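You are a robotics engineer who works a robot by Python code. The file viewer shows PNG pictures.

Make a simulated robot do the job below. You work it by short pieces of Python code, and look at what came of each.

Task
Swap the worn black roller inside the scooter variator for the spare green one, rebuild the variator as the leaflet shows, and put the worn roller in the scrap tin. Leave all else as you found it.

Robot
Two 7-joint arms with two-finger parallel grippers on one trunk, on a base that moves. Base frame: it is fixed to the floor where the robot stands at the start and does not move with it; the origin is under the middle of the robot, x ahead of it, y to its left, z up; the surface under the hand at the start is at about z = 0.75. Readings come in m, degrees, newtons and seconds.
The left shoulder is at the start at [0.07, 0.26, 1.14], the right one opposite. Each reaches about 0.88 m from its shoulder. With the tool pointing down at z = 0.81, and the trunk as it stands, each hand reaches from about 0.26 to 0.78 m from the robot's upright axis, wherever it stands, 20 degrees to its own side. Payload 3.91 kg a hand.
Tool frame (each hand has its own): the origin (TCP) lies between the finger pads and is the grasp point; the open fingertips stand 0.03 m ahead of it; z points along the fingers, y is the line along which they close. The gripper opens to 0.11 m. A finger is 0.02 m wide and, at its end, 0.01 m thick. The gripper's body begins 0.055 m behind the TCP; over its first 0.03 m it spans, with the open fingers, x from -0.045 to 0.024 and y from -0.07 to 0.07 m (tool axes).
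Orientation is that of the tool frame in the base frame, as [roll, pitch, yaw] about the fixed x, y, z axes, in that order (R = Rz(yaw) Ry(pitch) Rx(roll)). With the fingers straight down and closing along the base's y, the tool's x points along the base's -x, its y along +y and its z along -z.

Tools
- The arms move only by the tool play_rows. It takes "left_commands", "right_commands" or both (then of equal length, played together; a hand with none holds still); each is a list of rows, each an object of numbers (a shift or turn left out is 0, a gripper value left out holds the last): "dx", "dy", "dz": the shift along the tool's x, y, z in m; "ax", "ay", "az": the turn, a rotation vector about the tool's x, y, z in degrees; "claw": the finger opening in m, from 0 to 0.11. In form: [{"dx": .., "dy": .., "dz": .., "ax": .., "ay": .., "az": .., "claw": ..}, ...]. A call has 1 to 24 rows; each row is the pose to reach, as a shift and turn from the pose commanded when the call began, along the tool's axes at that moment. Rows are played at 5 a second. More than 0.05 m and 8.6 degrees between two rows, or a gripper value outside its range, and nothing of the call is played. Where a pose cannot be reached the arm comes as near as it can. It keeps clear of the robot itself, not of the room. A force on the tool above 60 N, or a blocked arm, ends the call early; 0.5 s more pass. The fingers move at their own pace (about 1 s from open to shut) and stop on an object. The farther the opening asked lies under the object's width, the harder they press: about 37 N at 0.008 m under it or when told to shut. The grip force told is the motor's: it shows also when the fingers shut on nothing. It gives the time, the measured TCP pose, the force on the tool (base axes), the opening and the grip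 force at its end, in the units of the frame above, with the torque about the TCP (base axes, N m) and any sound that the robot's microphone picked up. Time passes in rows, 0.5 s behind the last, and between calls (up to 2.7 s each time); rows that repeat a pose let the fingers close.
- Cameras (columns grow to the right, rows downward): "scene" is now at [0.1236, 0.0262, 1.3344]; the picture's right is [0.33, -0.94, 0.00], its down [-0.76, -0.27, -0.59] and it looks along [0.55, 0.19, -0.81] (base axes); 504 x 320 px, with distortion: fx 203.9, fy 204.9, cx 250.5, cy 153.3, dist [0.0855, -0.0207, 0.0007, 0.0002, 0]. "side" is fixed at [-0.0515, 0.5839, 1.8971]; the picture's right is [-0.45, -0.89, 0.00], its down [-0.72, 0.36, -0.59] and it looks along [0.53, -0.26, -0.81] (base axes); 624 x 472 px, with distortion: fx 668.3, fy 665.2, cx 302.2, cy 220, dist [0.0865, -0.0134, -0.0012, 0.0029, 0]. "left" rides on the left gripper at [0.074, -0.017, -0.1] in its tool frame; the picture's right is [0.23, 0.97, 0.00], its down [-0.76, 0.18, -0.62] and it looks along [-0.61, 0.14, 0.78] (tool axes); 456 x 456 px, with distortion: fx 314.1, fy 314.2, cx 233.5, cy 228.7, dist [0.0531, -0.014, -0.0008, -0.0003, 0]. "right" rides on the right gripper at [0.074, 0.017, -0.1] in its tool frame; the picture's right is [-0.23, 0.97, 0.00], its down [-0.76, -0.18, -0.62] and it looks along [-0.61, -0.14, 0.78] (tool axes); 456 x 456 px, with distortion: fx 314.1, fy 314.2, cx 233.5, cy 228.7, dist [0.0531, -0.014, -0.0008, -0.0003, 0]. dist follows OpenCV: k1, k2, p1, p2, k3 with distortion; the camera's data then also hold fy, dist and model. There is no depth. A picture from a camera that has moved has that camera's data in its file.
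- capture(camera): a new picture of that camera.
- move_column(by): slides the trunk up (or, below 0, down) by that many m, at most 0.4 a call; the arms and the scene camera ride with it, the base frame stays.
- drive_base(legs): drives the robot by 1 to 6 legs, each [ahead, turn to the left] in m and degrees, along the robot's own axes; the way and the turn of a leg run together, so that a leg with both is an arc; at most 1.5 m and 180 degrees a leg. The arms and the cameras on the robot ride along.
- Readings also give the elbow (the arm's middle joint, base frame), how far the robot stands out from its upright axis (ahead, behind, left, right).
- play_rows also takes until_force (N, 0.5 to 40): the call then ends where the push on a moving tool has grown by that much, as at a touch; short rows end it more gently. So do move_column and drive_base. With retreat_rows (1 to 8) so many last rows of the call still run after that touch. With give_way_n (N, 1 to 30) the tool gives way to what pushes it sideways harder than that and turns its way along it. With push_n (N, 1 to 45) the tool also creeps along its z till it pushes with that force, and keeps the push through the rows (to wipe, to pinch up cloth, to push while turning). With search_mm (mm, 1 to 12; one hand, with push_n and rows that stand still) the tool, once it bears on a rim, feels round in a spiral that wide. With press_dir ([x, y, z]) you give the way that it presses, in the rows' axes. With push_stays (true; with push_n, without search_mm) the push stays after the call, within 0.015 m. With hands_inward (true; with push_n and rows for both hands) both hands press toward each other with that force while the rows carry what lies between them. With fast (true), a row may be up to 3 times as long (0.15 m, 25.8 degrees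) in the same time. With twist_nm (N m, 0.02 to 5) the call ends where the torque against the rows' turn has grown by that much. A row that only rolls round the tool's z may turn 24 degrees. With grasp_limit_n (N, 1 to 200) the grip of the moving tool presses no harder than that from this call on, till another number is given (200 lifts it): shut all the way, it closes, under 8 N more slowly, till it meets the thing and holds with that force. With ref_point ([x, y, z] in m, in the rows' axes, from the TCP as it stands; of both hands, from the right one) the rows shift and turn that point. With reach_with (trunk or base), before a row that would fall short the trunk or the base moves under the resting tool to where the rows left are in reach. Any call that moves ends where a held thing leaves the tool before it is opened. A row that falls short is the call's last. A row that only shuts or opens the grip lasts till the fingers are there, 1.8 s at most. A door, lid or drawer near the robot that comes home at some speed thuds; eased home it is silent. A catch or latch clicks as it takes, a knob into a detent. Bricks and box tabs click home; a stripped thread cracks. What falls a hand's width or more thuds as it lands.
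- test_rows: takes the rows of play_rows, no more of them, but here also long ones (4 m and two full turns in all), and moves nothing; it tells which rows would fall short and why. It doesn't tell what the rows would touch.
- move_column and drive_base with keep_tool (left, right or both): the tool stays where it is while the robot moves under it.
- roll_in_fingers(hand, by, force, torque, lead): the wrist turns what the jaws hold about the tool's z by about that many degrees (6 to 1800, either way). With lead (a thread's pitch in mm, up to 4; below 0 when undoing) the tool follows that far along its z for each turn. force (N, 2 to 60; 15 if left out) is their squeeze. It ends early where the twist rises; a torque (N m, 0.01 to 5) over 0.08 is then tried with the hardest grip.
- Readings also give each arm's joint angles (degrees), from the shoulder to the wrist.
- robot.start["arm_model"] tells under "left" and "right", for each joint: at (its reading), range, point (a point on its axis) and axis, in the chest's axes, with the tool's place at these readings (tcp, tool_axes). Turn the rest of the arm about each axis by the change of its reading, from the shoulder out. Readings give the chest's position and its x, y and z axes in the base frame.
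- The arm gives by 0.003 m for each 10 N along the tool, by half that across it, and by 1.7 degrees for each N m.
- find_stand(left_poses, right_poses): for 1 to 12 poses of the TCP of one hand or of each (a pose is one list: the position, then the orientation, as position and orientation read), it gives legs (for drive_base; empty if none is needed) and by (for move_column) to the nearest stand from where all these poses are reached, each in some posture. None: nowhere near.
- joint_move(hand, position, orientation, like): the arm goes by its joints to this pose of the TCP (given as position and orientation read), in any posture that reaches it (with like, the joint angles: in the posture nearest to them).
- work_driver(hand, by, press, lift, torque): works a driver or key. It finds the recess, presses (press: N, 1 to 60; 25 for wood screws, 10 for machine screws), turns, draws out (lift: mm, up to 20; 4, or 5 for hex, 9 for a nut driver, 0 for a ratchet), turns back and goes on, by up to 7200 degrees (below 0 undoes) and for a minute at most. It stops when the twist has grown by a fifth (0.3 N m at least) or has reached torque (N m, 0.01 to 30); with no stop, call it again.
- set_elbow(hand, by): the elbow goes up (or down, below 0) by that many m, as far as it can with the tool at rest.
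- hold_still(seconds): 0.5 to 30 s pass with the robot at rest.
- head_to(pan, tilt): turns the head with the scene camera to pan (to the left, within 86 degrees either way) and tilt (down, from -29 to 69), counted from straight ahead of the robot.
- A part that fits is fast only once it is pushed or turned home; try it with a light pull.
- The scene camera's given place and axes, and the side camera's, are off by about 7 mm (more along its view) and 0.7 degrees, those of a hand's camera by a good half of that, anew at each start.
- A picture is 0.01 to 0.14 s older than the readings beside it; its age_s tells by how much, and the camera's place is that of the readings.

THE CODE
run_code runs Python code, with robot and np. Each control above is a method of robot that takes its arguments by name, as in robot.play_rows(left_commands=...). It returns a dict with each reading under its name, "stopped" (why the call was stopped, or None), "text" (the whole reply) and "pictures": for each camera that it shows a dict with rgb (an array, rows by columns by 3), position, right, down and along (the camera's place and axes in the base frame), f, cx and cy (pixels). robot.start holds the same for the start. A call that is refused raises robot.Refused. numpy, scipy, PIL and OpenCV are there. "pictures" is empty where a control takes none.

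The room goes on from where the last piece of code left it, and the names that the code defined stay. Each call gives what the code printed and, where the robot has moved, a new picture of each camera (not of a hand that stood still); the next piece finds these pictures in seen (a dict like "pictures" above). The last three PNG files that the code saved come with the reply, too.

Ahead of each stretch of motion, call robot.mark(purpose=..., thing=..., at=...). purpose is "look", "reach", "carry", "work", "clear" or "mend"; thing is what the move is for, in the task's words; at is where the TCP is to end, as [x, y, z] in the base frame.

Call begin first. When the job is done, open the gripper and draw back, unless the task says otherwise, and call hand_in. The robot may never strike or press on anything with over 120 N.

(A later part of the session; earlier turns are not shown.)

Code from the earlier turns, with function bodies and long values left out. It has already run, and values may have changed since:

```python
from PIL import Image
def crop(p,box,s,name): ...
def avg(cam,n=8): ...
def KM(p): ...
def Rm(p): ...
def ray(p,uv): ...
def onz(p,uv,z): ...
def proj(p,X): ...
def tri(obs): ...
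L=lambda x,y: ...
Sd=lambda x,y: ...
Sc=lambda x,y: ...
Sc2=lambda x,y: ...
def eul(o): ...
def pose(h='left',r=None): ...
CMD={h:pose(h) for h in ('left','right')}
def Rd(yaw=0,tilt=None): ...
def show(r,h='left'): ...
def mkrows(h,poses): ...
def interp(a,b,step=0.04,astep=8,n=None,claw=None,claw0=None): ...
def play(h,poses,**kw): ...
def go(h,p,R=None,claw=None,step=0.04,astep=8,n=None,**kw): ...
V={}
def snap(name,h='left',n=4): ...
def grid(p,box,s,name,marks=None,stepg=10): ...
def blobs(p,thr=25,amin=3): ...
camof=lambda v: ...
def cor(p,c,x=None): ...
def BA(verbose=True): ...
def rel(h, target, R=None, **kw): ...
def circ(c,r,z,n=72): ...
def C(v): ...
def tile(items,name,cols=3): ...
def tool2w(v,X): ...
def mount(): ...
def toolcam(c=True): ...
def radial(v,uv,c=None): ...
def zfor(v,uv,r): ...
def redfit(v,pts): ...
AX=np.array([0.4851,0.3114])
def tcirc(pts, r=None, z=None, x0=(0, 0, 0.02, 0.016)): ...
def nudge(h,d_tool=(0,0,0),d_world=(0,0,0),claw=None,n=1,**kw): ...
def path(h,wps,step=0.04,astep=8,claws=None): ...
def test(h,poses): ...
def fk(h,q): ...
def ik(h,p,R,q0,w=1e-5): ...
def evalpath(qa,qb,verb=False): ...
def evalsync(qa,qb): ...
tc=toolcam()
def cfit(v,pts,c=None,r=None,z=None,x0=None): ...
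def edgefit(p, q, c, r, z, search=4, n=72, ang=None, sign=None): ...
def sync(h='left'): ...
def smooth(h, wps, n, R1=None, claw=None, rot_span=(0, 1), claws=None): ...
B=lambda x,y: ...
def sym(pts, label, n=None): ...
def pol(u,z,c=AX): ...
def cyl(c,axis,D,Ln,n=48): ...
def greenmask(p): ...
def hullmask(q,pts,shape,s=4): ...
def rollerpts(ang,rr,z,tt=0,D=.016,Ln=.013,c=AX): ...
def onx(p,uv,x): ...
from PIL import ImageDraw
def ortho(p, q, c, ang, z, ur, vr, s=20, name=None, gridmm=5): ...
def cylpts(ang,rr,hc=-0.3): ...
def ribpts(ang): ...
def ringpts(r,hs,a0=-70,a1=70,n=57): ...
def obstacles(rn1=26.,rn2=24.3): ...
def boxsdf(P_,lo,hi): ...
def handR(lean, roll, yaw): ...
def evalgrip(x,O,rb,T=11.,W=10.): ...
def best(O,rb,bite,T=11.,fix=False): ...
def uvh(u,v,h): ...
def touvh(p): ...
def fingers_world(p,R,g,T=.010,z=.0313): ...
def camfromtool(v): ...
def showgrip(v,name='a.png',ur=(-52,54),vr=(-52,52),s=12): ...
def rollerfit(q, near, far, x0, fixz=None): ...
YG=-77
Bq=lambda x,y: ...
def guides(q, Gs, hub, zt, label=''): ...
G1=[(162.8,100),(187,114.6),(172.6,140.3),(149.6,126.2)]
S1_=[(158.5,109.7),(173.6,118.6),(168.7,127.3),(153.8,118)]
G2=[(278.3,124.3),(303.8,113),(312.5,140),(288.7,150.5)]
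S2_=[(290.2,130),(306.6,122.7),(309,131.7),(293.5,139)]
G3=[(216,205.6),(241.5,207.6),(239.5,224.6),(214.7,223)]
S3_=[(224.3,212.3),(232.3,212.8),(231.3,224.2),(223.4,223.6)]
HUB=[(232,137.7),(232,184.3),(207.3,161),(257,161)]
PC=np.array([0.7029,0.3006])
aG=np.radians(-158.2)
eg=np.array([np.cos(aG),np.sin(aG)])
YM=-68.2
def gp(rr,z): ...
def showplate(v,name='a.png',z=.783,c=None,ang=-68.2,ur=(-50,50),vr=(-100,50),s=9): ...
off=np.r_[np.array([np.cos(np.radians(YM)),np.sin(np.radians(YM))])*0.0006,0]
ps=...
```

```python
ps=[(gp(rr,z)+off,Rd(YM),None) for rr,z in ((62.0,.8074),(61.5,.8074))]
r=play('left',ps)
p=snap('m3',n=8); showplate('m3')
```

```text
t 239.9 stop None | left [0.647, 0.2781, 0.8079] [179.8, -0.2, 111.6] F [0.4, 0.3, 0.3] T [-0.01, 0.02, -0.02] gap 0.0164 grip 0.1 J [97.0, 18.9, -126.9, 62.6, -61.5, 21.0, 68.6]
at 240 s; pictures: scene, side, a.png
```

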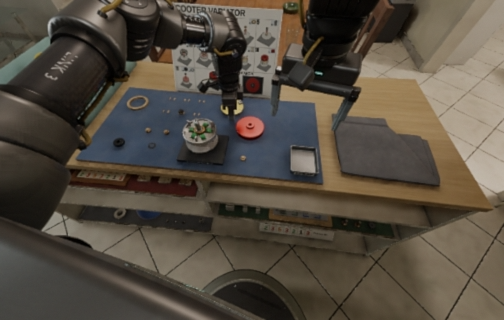

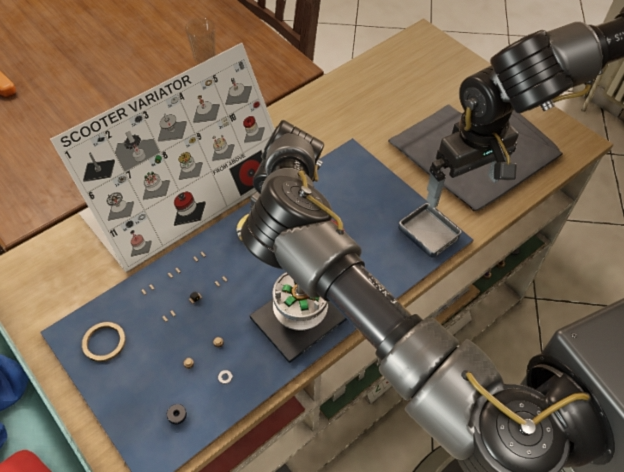

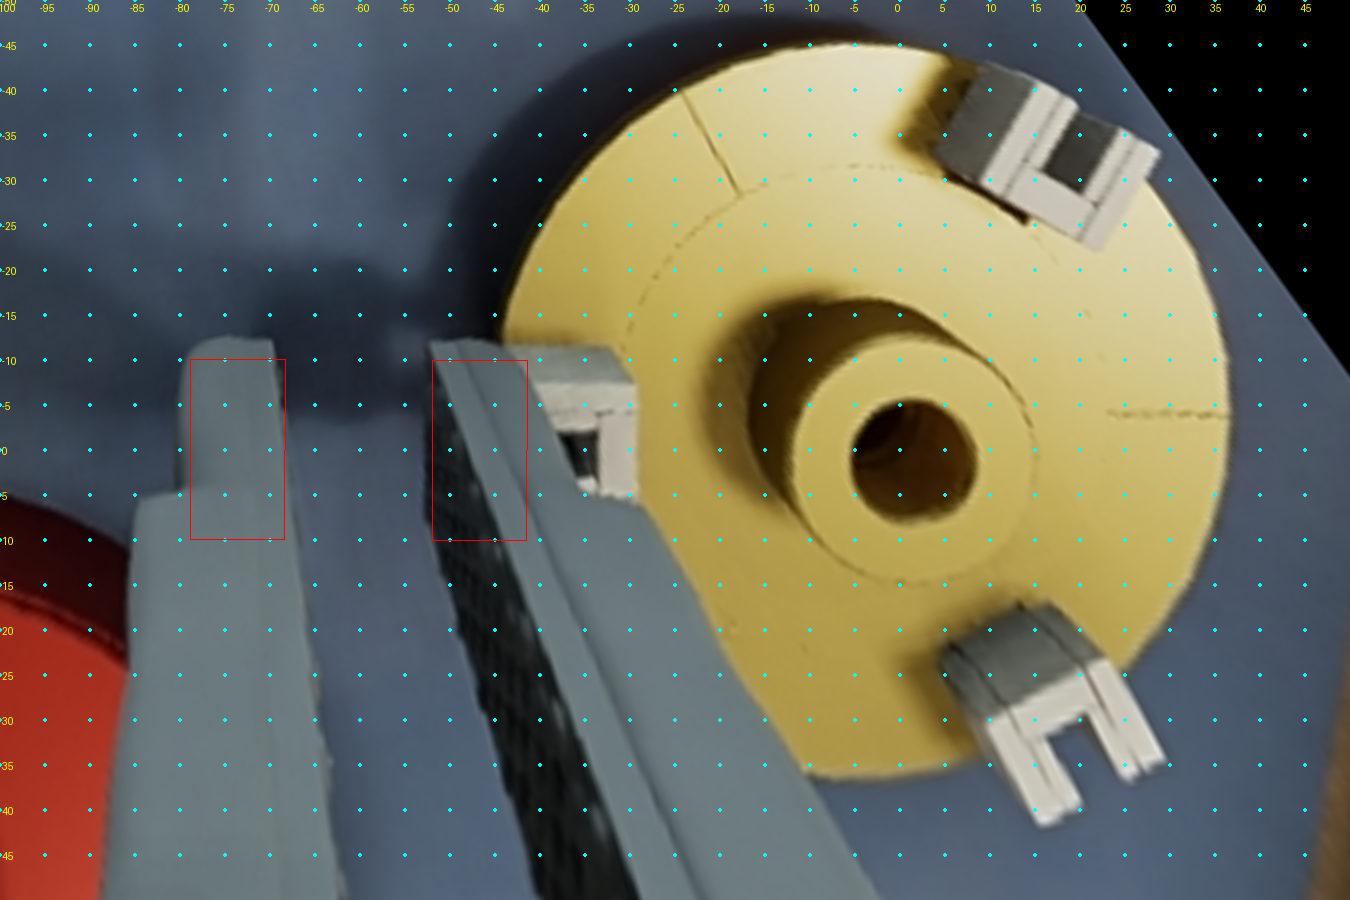

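```python
PC=np.array([0.7037,0.3004]); YP2=-46.2
robot.mark(purpose='reach',thing='ramp plate',at=[*PC,0.808])
ps=[(gp(65,.808),Rd(YM),None),(gp(67,.814),Rd(YM),None),(gp(65,.825),Rd(YM),None)]
for i,(rr,z) in enumerate(((52,.830),(35,.831),(18,.830),(6,.827),(0,.823),(0,.8205))):
    ps.append((gp(rr,z),Rd(YM+(YP2-YM)*min(1,(i+1)/4)),0.0305))
r=play('left',ps)
p=snap('p1',n=8); zt=r['left_position'][2]
grid(p,(130,60,340,260),6,'a.png',marks=proj(tc,circ((0,0),.0138,zt-.784)))
```

```text
t 242.1 stop None | left [0.7053, 0.3029, 0.8212] [-179.9, 0.1, 133.9] F [-0.6, 0.2, -0.4] T [0.0, 0.02, 0.0] gap 0.0305 grip 0.1 J [90.8, 5.3, -142.2, 24.7, -62.6, 46.4, 74.8]
at 242 s; pictures: scene, left, side, a.png
```

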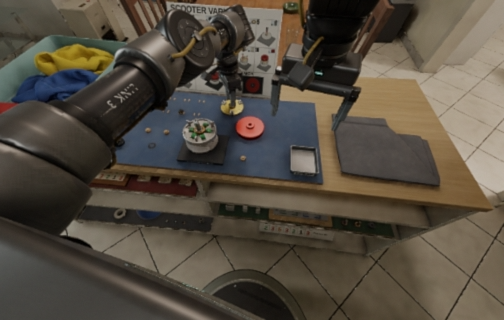

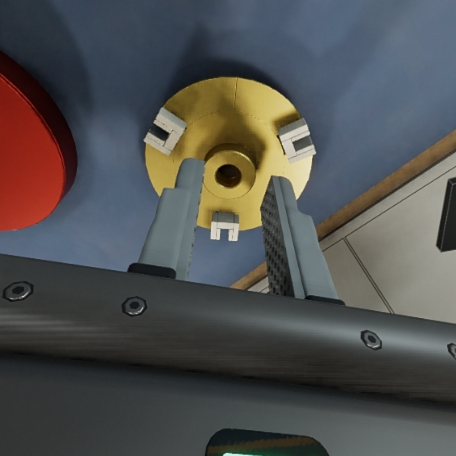

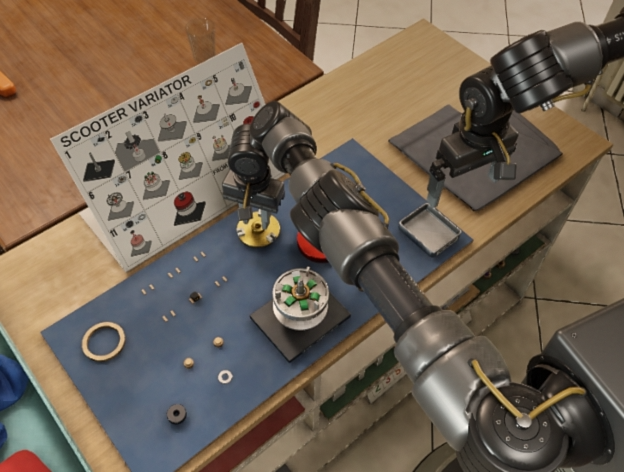

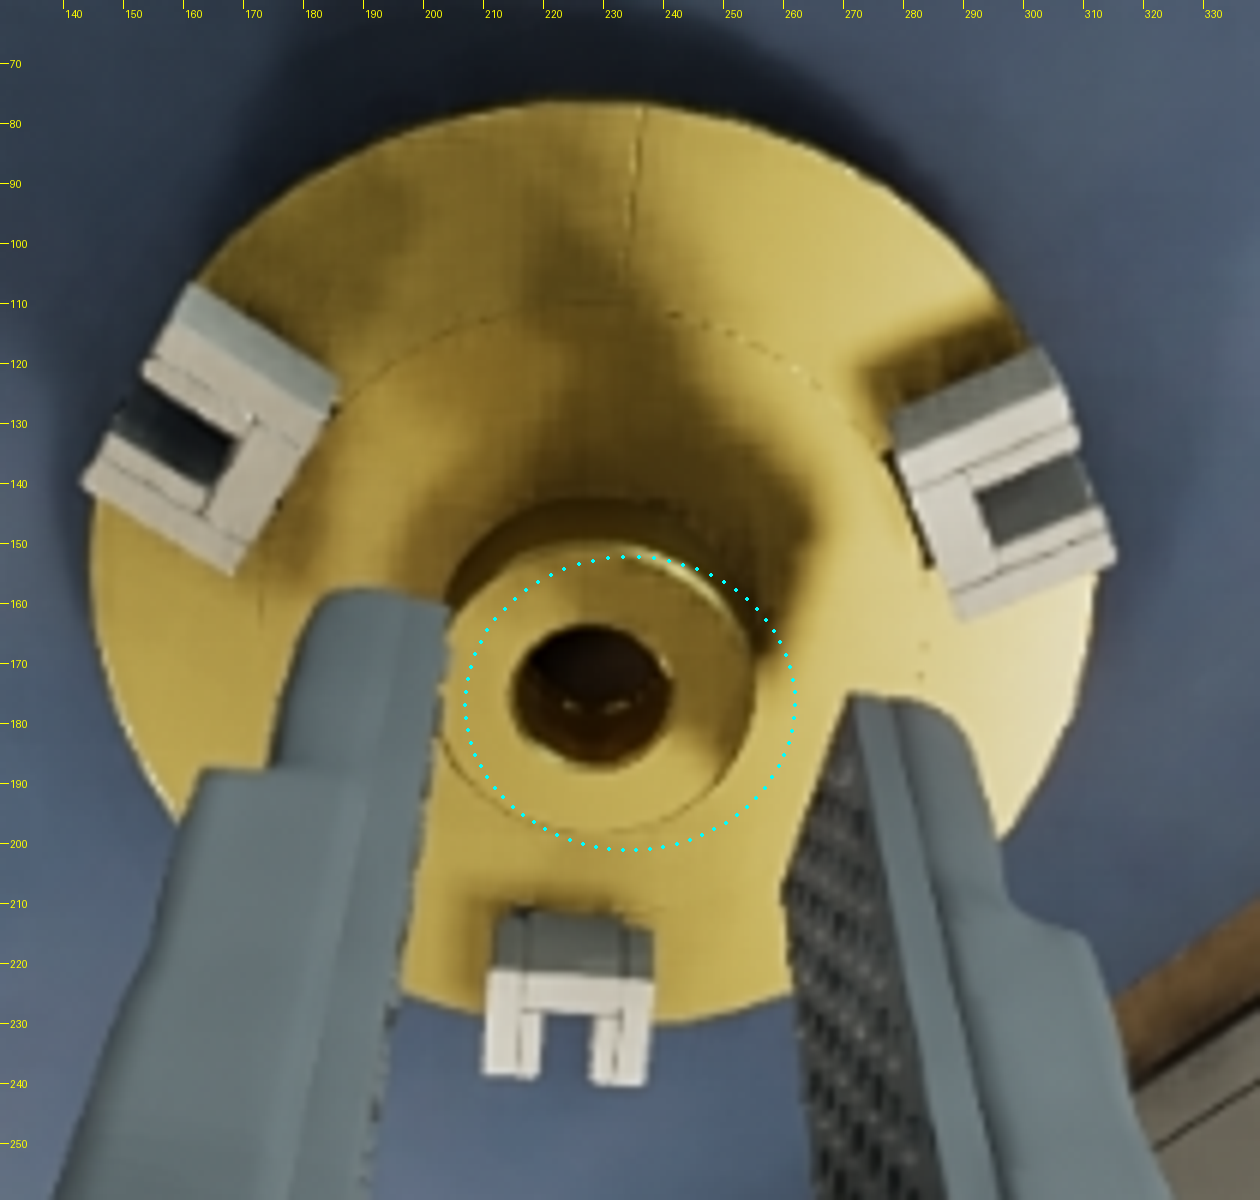

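```python
r=play('left',[(np.r_[PC+[-.0003,0],z],Rd(YP2),None) for z in (.8195,.8185,.8178)])
p=snap('p2',n=8); zt=r['left_position'][2]
grid(p,(130,60,340,260),6,'a.png',marks=proj(tc,circ((0,0),.0138,zt-.784)))
```

```text
t 243.0 stop None | left [0.7039, 0.3009, 0.8183] [-179.9, 0.1, 133.9] F [-0.4, 0.4, 0.1] T [-0.03, 0.0, 0.0] gap 0.0305 grip 0.0 J [90.6, 5.3, -141.5, 24.8, -62.8, 45.6, 74.7]
at 243 s; pictures: scene, left, side, a.png
```

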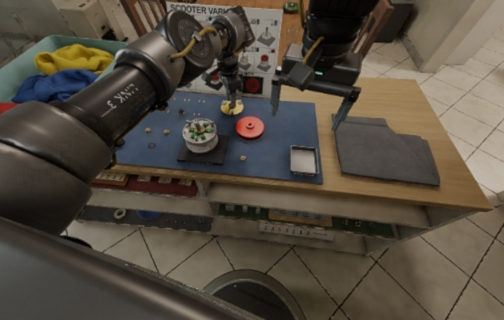

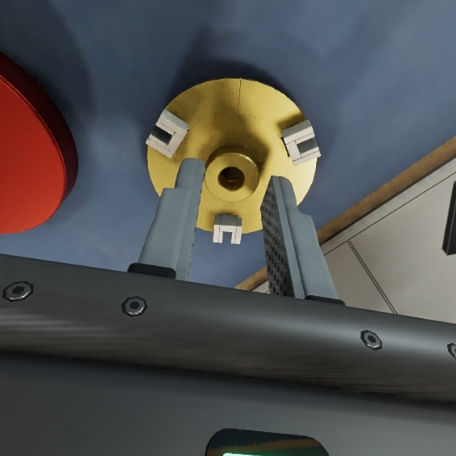

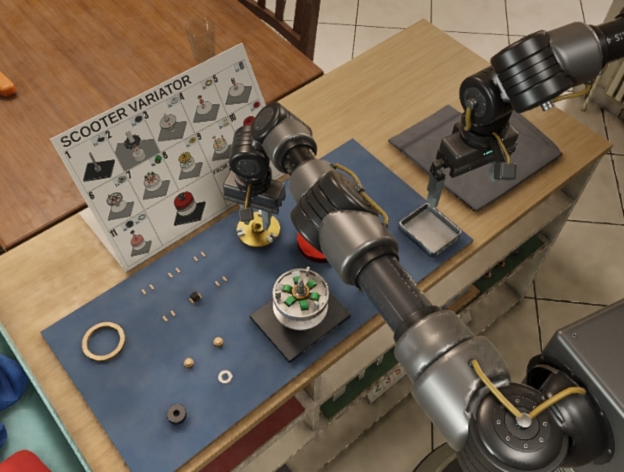

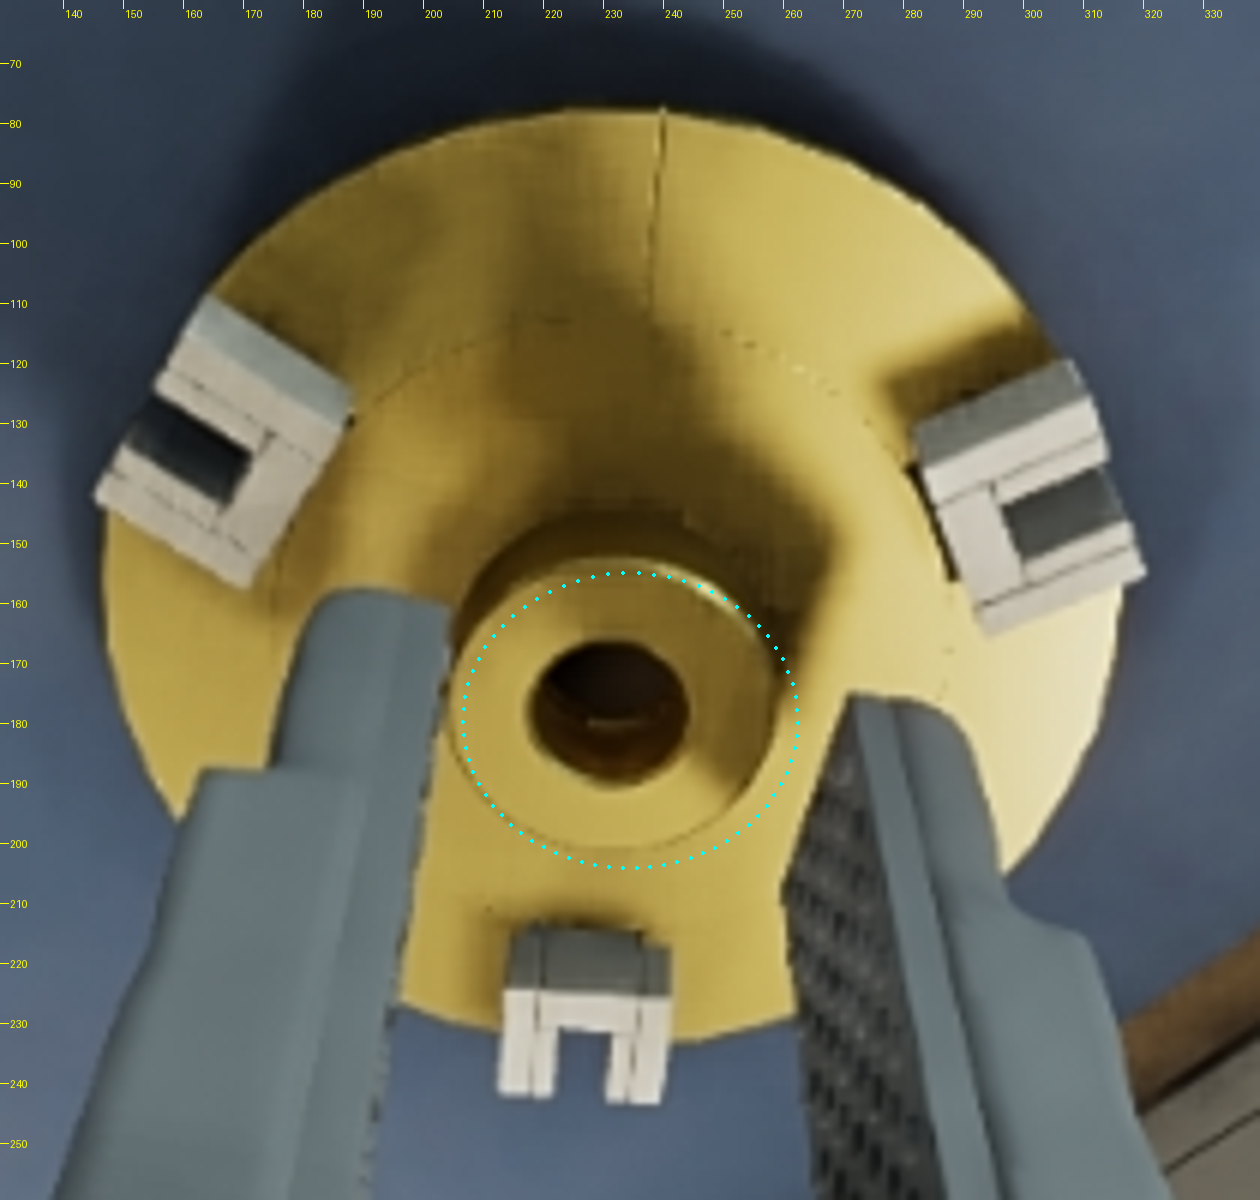

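```python
p0=CMD['left'][0]+Rd(YP2).apply([0.0002,-0.0008,0])
r=play('left',[(np.r_[p0[:2],z],Rd(YP2),None) for z in (.817,.8155,.814,.8125,.811,.8095,.8082,.8073)],until_force=2.5)
p=snap('p3',n=8); zt=r['left_position'][2]
tile([(V['r9'],(130,70,340,270),3.7),(p,(130,70,340,270),3.7)],'a.png',cols=2)
```

```text
t 244.9 stop None | left [0.7029, 0.2995, 0.8061] [-179.9, 0.1, 133.9] F [0.3, 0.4, 0.7] T [-0.01, 0.03, 0.02] gap 0.0305 grip 0.1 J [89.4, 5.5, -140.4, 24.7, -62.4, 44.3, 74.7]
at 245 s; pictures: scene, left, side, a.png
```

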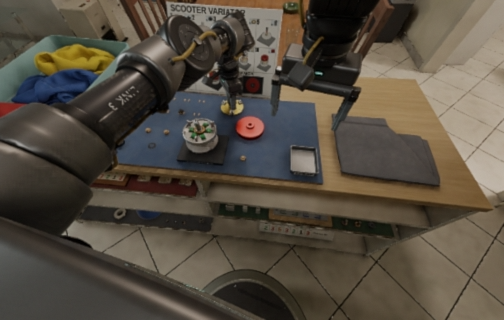

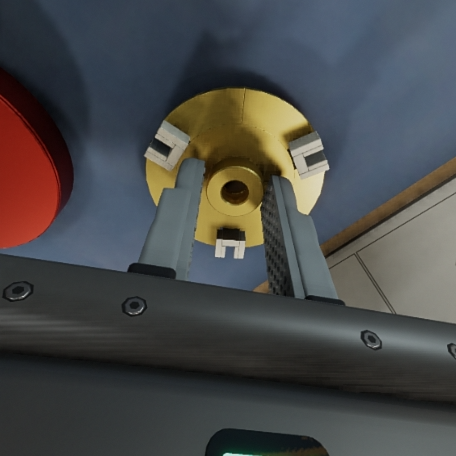

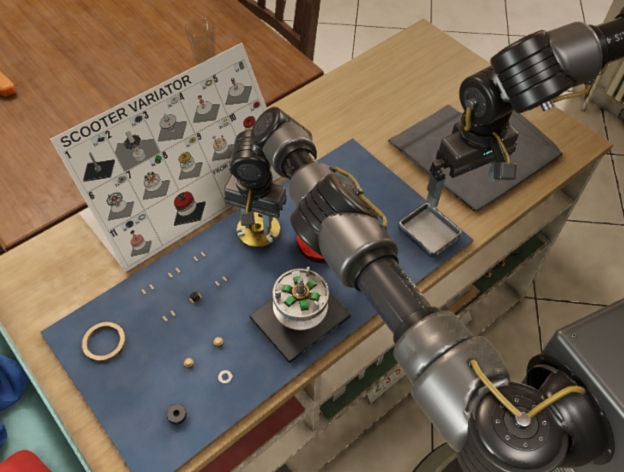

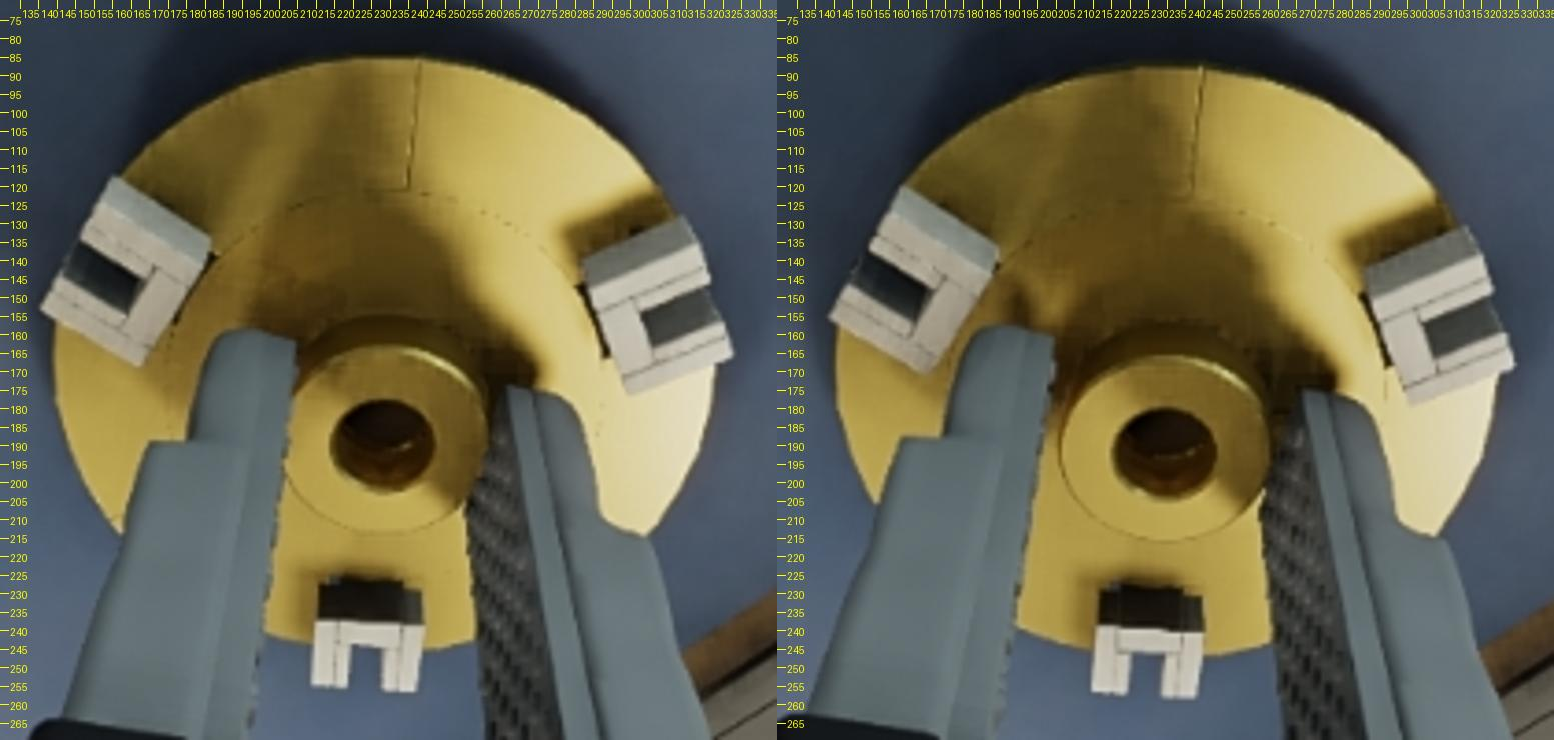

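```python
r=nudge('left',(0,0.0002,0),claw=0.0,n=1,grasp_limit_n=30)
p=snap('p4',n=8); PZ=r['left_position'][2]
robot.mark(purpose='carry',thing='ramp plate',at=[*AX,0.898])
CMD['left']=(np.array([0.7030,0.2997,0.8066]),Rd(YP2))
YI=-52.8
ps=smooth('left',[[.7025,.30,.83],[.685,.301,.885],[.62,.305,.94],[.54,.309,.958],[.495,.311,.958],[*AX,.952]],22,R1=Rd(YI),rot_span=(.2,.9))+[(np.r_[AX,.949],Rd(YI),None)]
r=play('left',ps)
p=snap('p5',n=8)
tile([(V['p4'],(130,40,340,270),3.7),(p,(130,40,340,270),3.7)],'a.png',cols=2)
```

```text
t 245.7 stop None | left [0.7032, 0.3008, 0.809] [-179.9, 0.1, 133.9] F [0.2, -1.1, -0.1] T [0.0, 0.02, -0.03] gap 0.0254 grip 29.1 J [89.5, 5.4, -140.9, 24.5, -62.2, 44.8, 74.8]
t 250.8 stop None | left [0.4868, 0.313, 0.9498] [-179.8, 0.0, 127.5] F [0.4, 0.2, -1.1] T [0.03, 0.02, 0.0] gap 0.0253 grip 28.9 J [119.2, 41.8, -119.9, 113.2, -72.7, 16.1, 105.6]
at 251 s; pictures: scene, left, side, a.png
```

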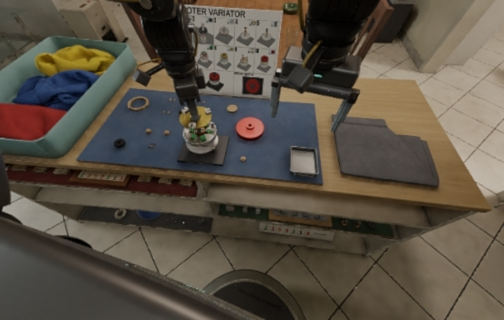

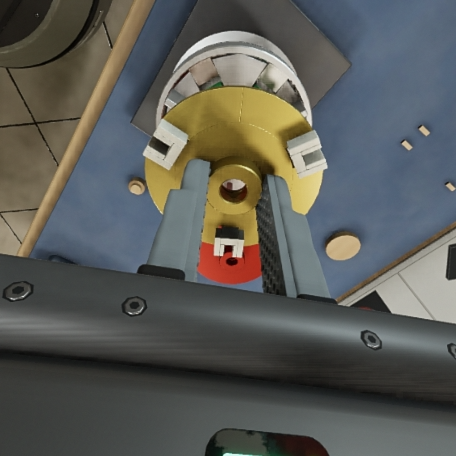

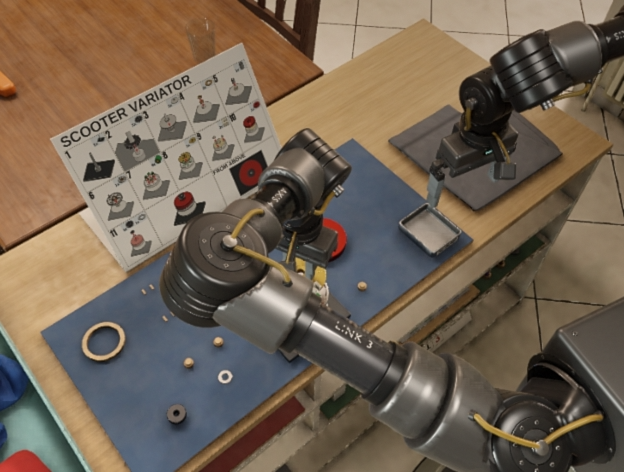

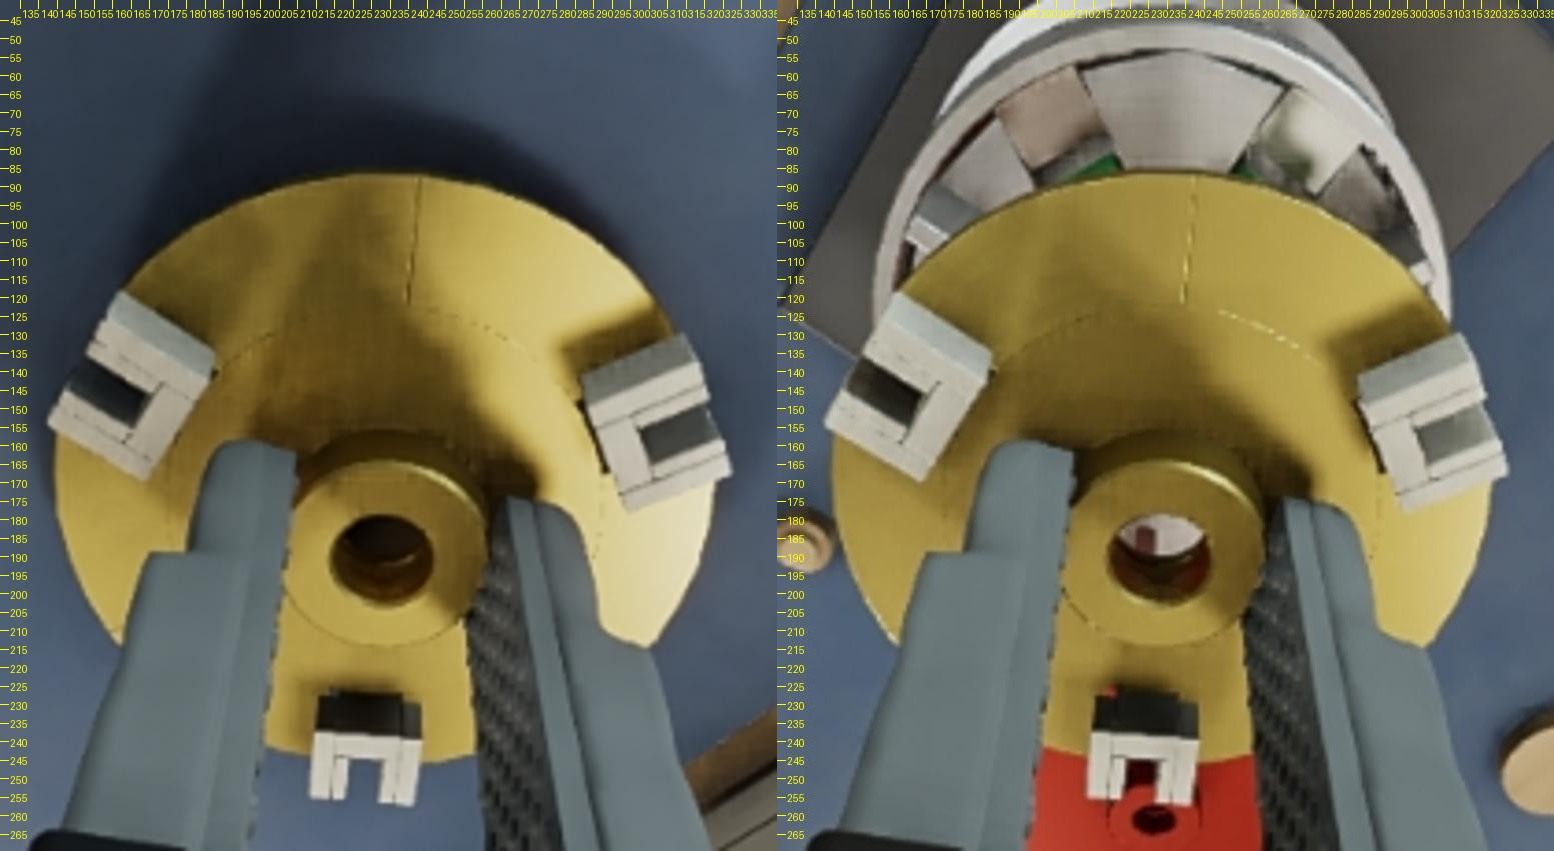

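```python
def toolortho(v,z,name=None,s=11,ur=(-58,52),vr=(-58,58)):
    # tool frame seen from above: down = -x, right = +y
    q=dict(tc); Fm=np.diag([-1,1,-1.]); q['position']=Fm@tc['position']; M=Fm@Rm(tc); q['right'],q['down'],q['along']=M.T
    return ortho(V[v],q,np.zeros(2),0,-z,ur,vr,s,name)
def side_by_side(ims,name):
    T=Image.new('RGB',(sum(i.width for i in ims),max(i.height for i in ims)));x=0
    for i in ims: T.paste(i,(x,0)); x+=i.width
    T.save(name)
toolortho('p5',.0242,'a.png')
toolortho('p5',.9498-.852,'b.png',ur=(-58,0))
toolortho('r4',.8987-.852,'c.png',ur=(-58,0));
```

```text
at 251 s; pictures: a.png, b.png, c.png
```

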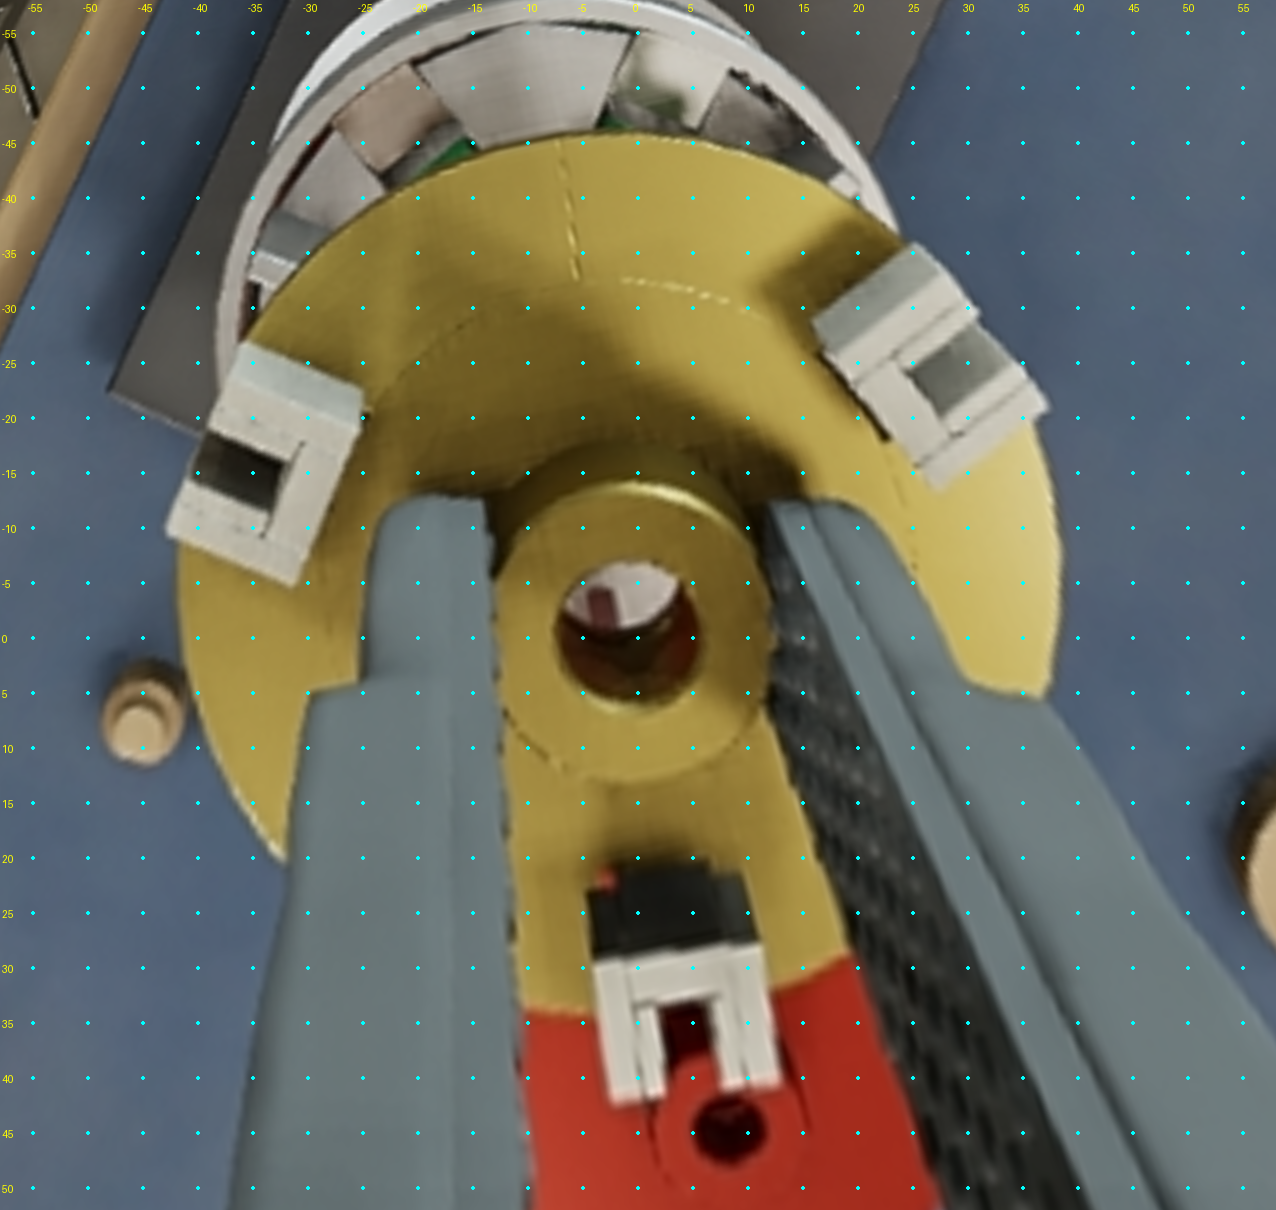

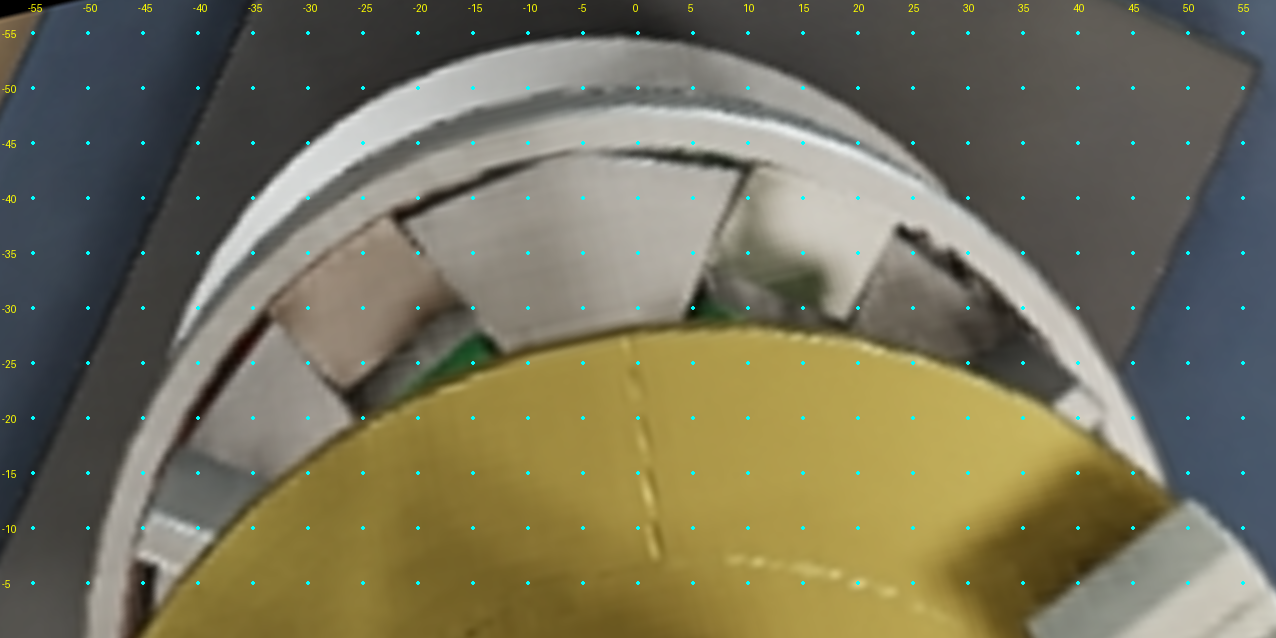

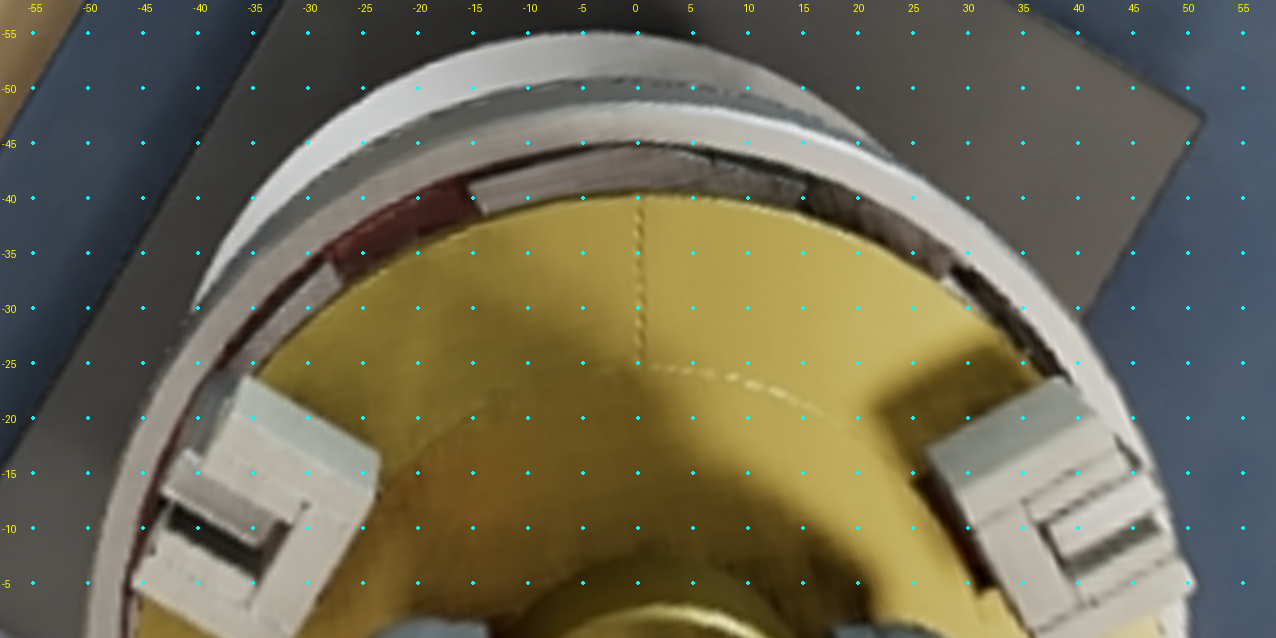

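```python
c0=CMD['left'][0][:2]+[0.0004,0.0004]
r=play('left',[(np.r_[c0,z],Rd(YI),None) for z in (.946,.943,.940,.937,.934,.931,.928,.925,.922)],until_force=3)
p=snap('p6',n=8); zt=r['left_position'][2]
toolortho('p6',.0242,'a.png'); toolortho('p6',zt-.852,'b.png',ur=(-58,0));
```

```text
t 253.5 stop stopped in row 9 (left hand): the force on the tool changed by as much as was asked; the commanded pose now lies on the row's line, as far along as the tool got | left [0.486, 0.3119, 0.9221] [-179.8, 0.0, 127.5] F [-2.0, 0.4, -1.0] T [0.01, 0.07, 0.01] gap 0.0253 grip 28.9 J [115.7, 42.1, -120.4, 113.1, -71.1, 12.7, 105.5]
at 253 s; pictures: scene, left, side, a.png, b.png
```

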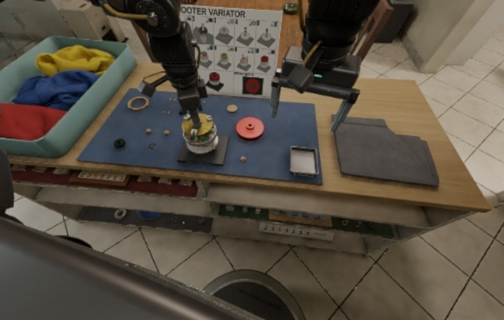

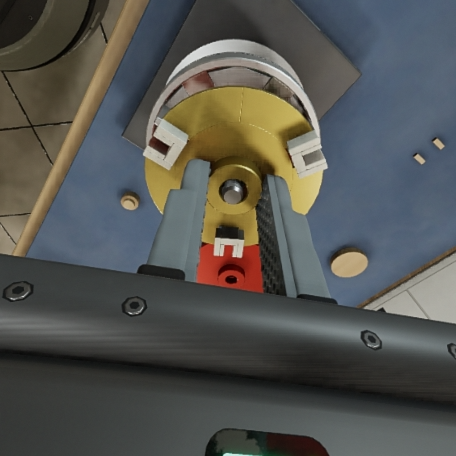

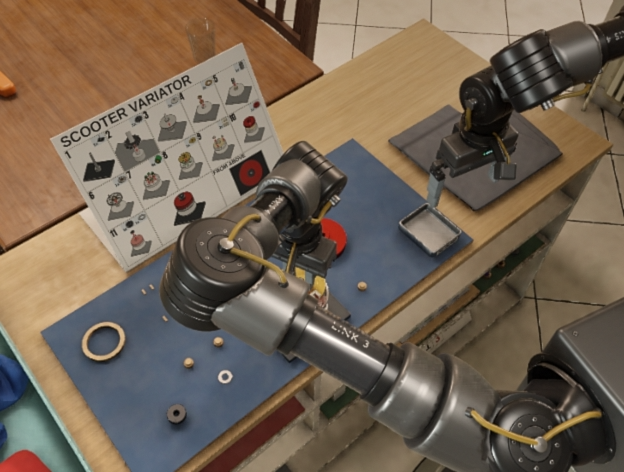

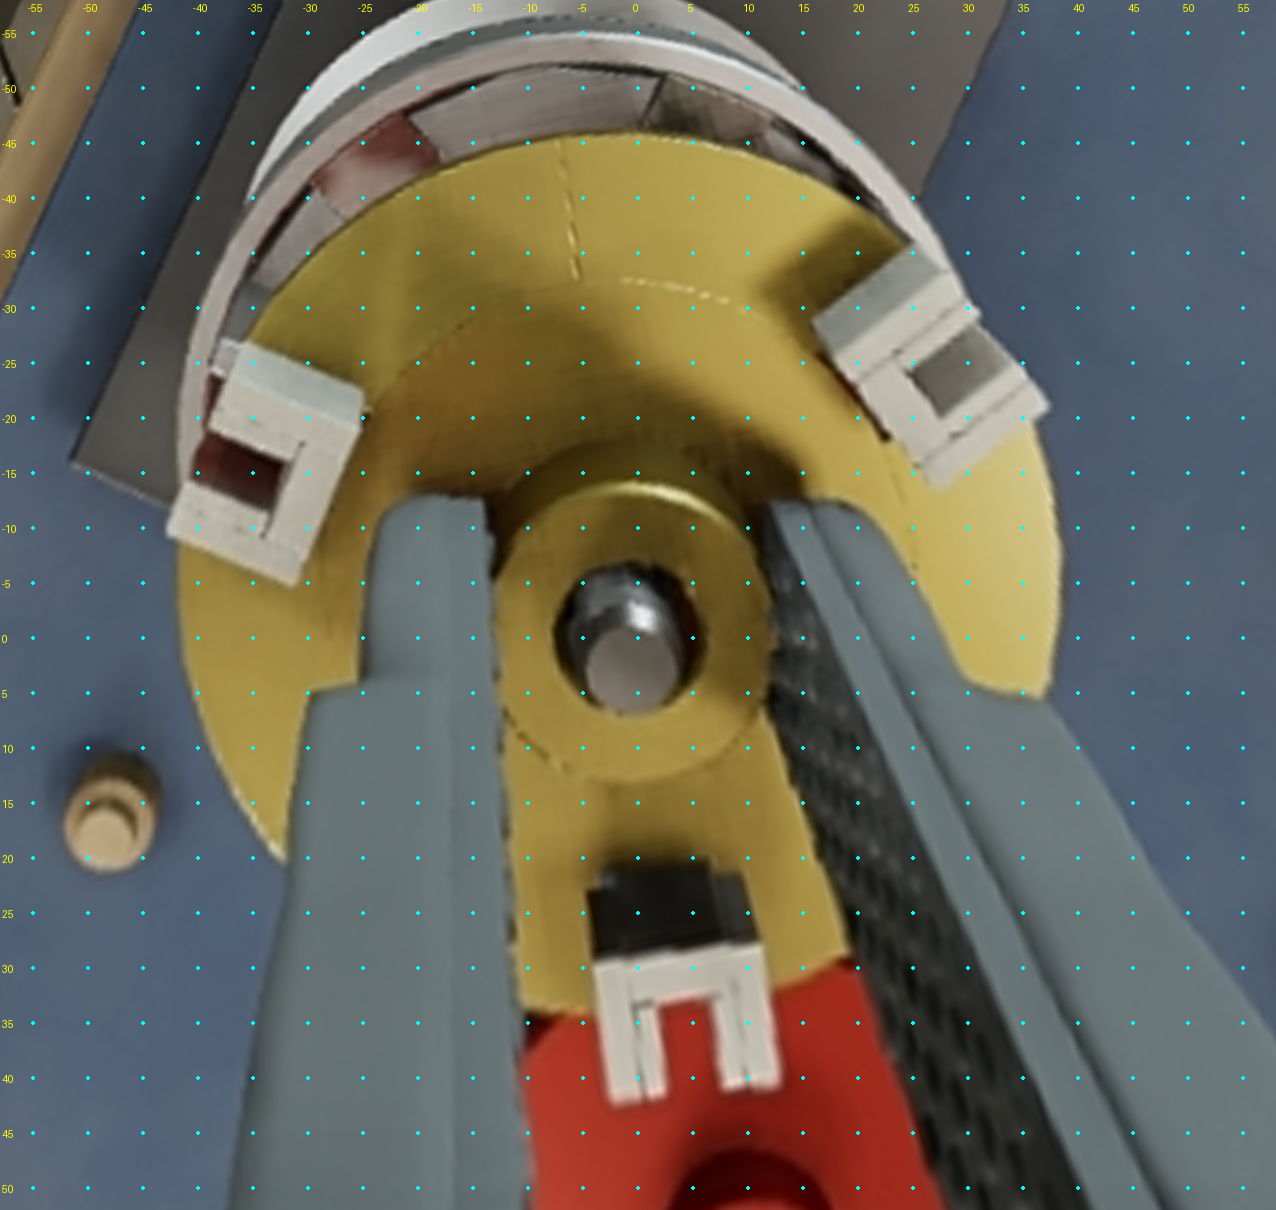

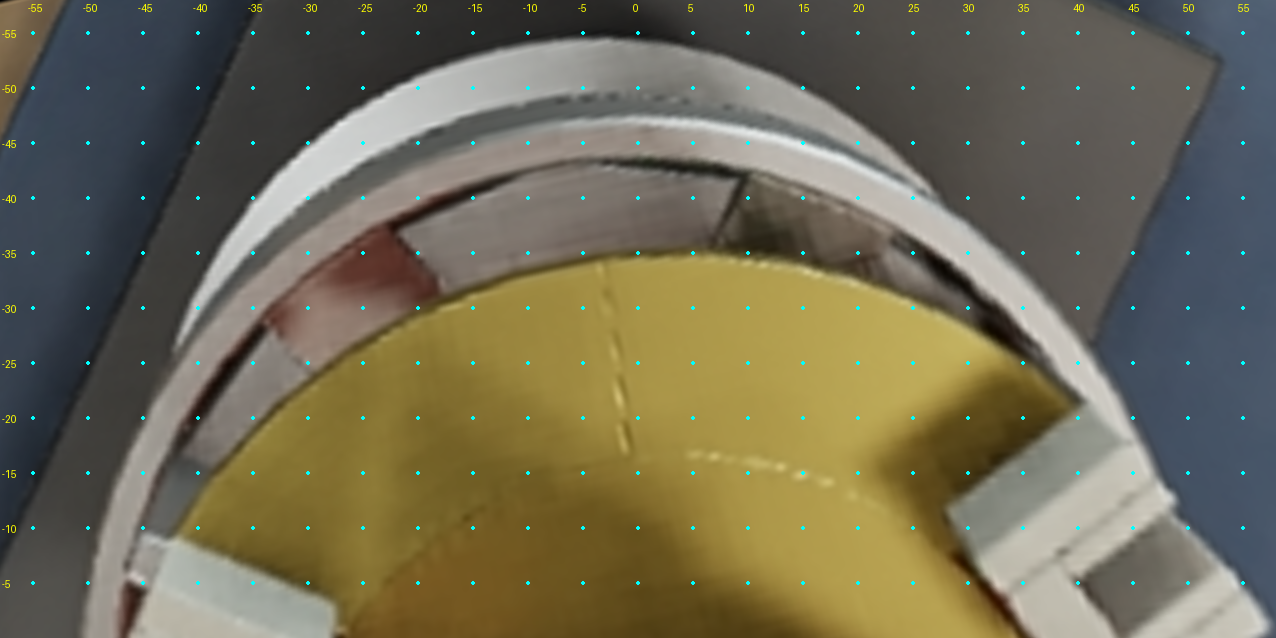

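```python
CMD['left']=(np.array([0.4860,0.3119,0.9221]),Rd(YI))
c0=np.array([0.4851,0.3116])
r=play('left',[(np.r_[c0,z],Rd(YI),None) for z in (.9205,.918,.9155,.913,.911,.9095,.908)],until_force=6)
p=snap('p7',n=8); zt=r['left_position'][2]
side_by_side([toolortho('p6',.0242,s=7),toolortho('p7',.0242,s=7)],'a.png'); toolortho('p7',zt-.852,'b.png',ur=(-58,0));
```

```text
t 255.3 stop None | left [0.4852, 0.3124, 0.9086] [-179.8, 0.0, 127.5] F [-0.1, -0.3, -1.2] T [0.0, 0.0, 0.01] gap 0.0253 grip 29.1 J [113.9, 42.0, -120.6, 113.0, -70.2, 10.9, 105.6]
at 255 s; pictures: scene, left, side, a.png, b.png
```

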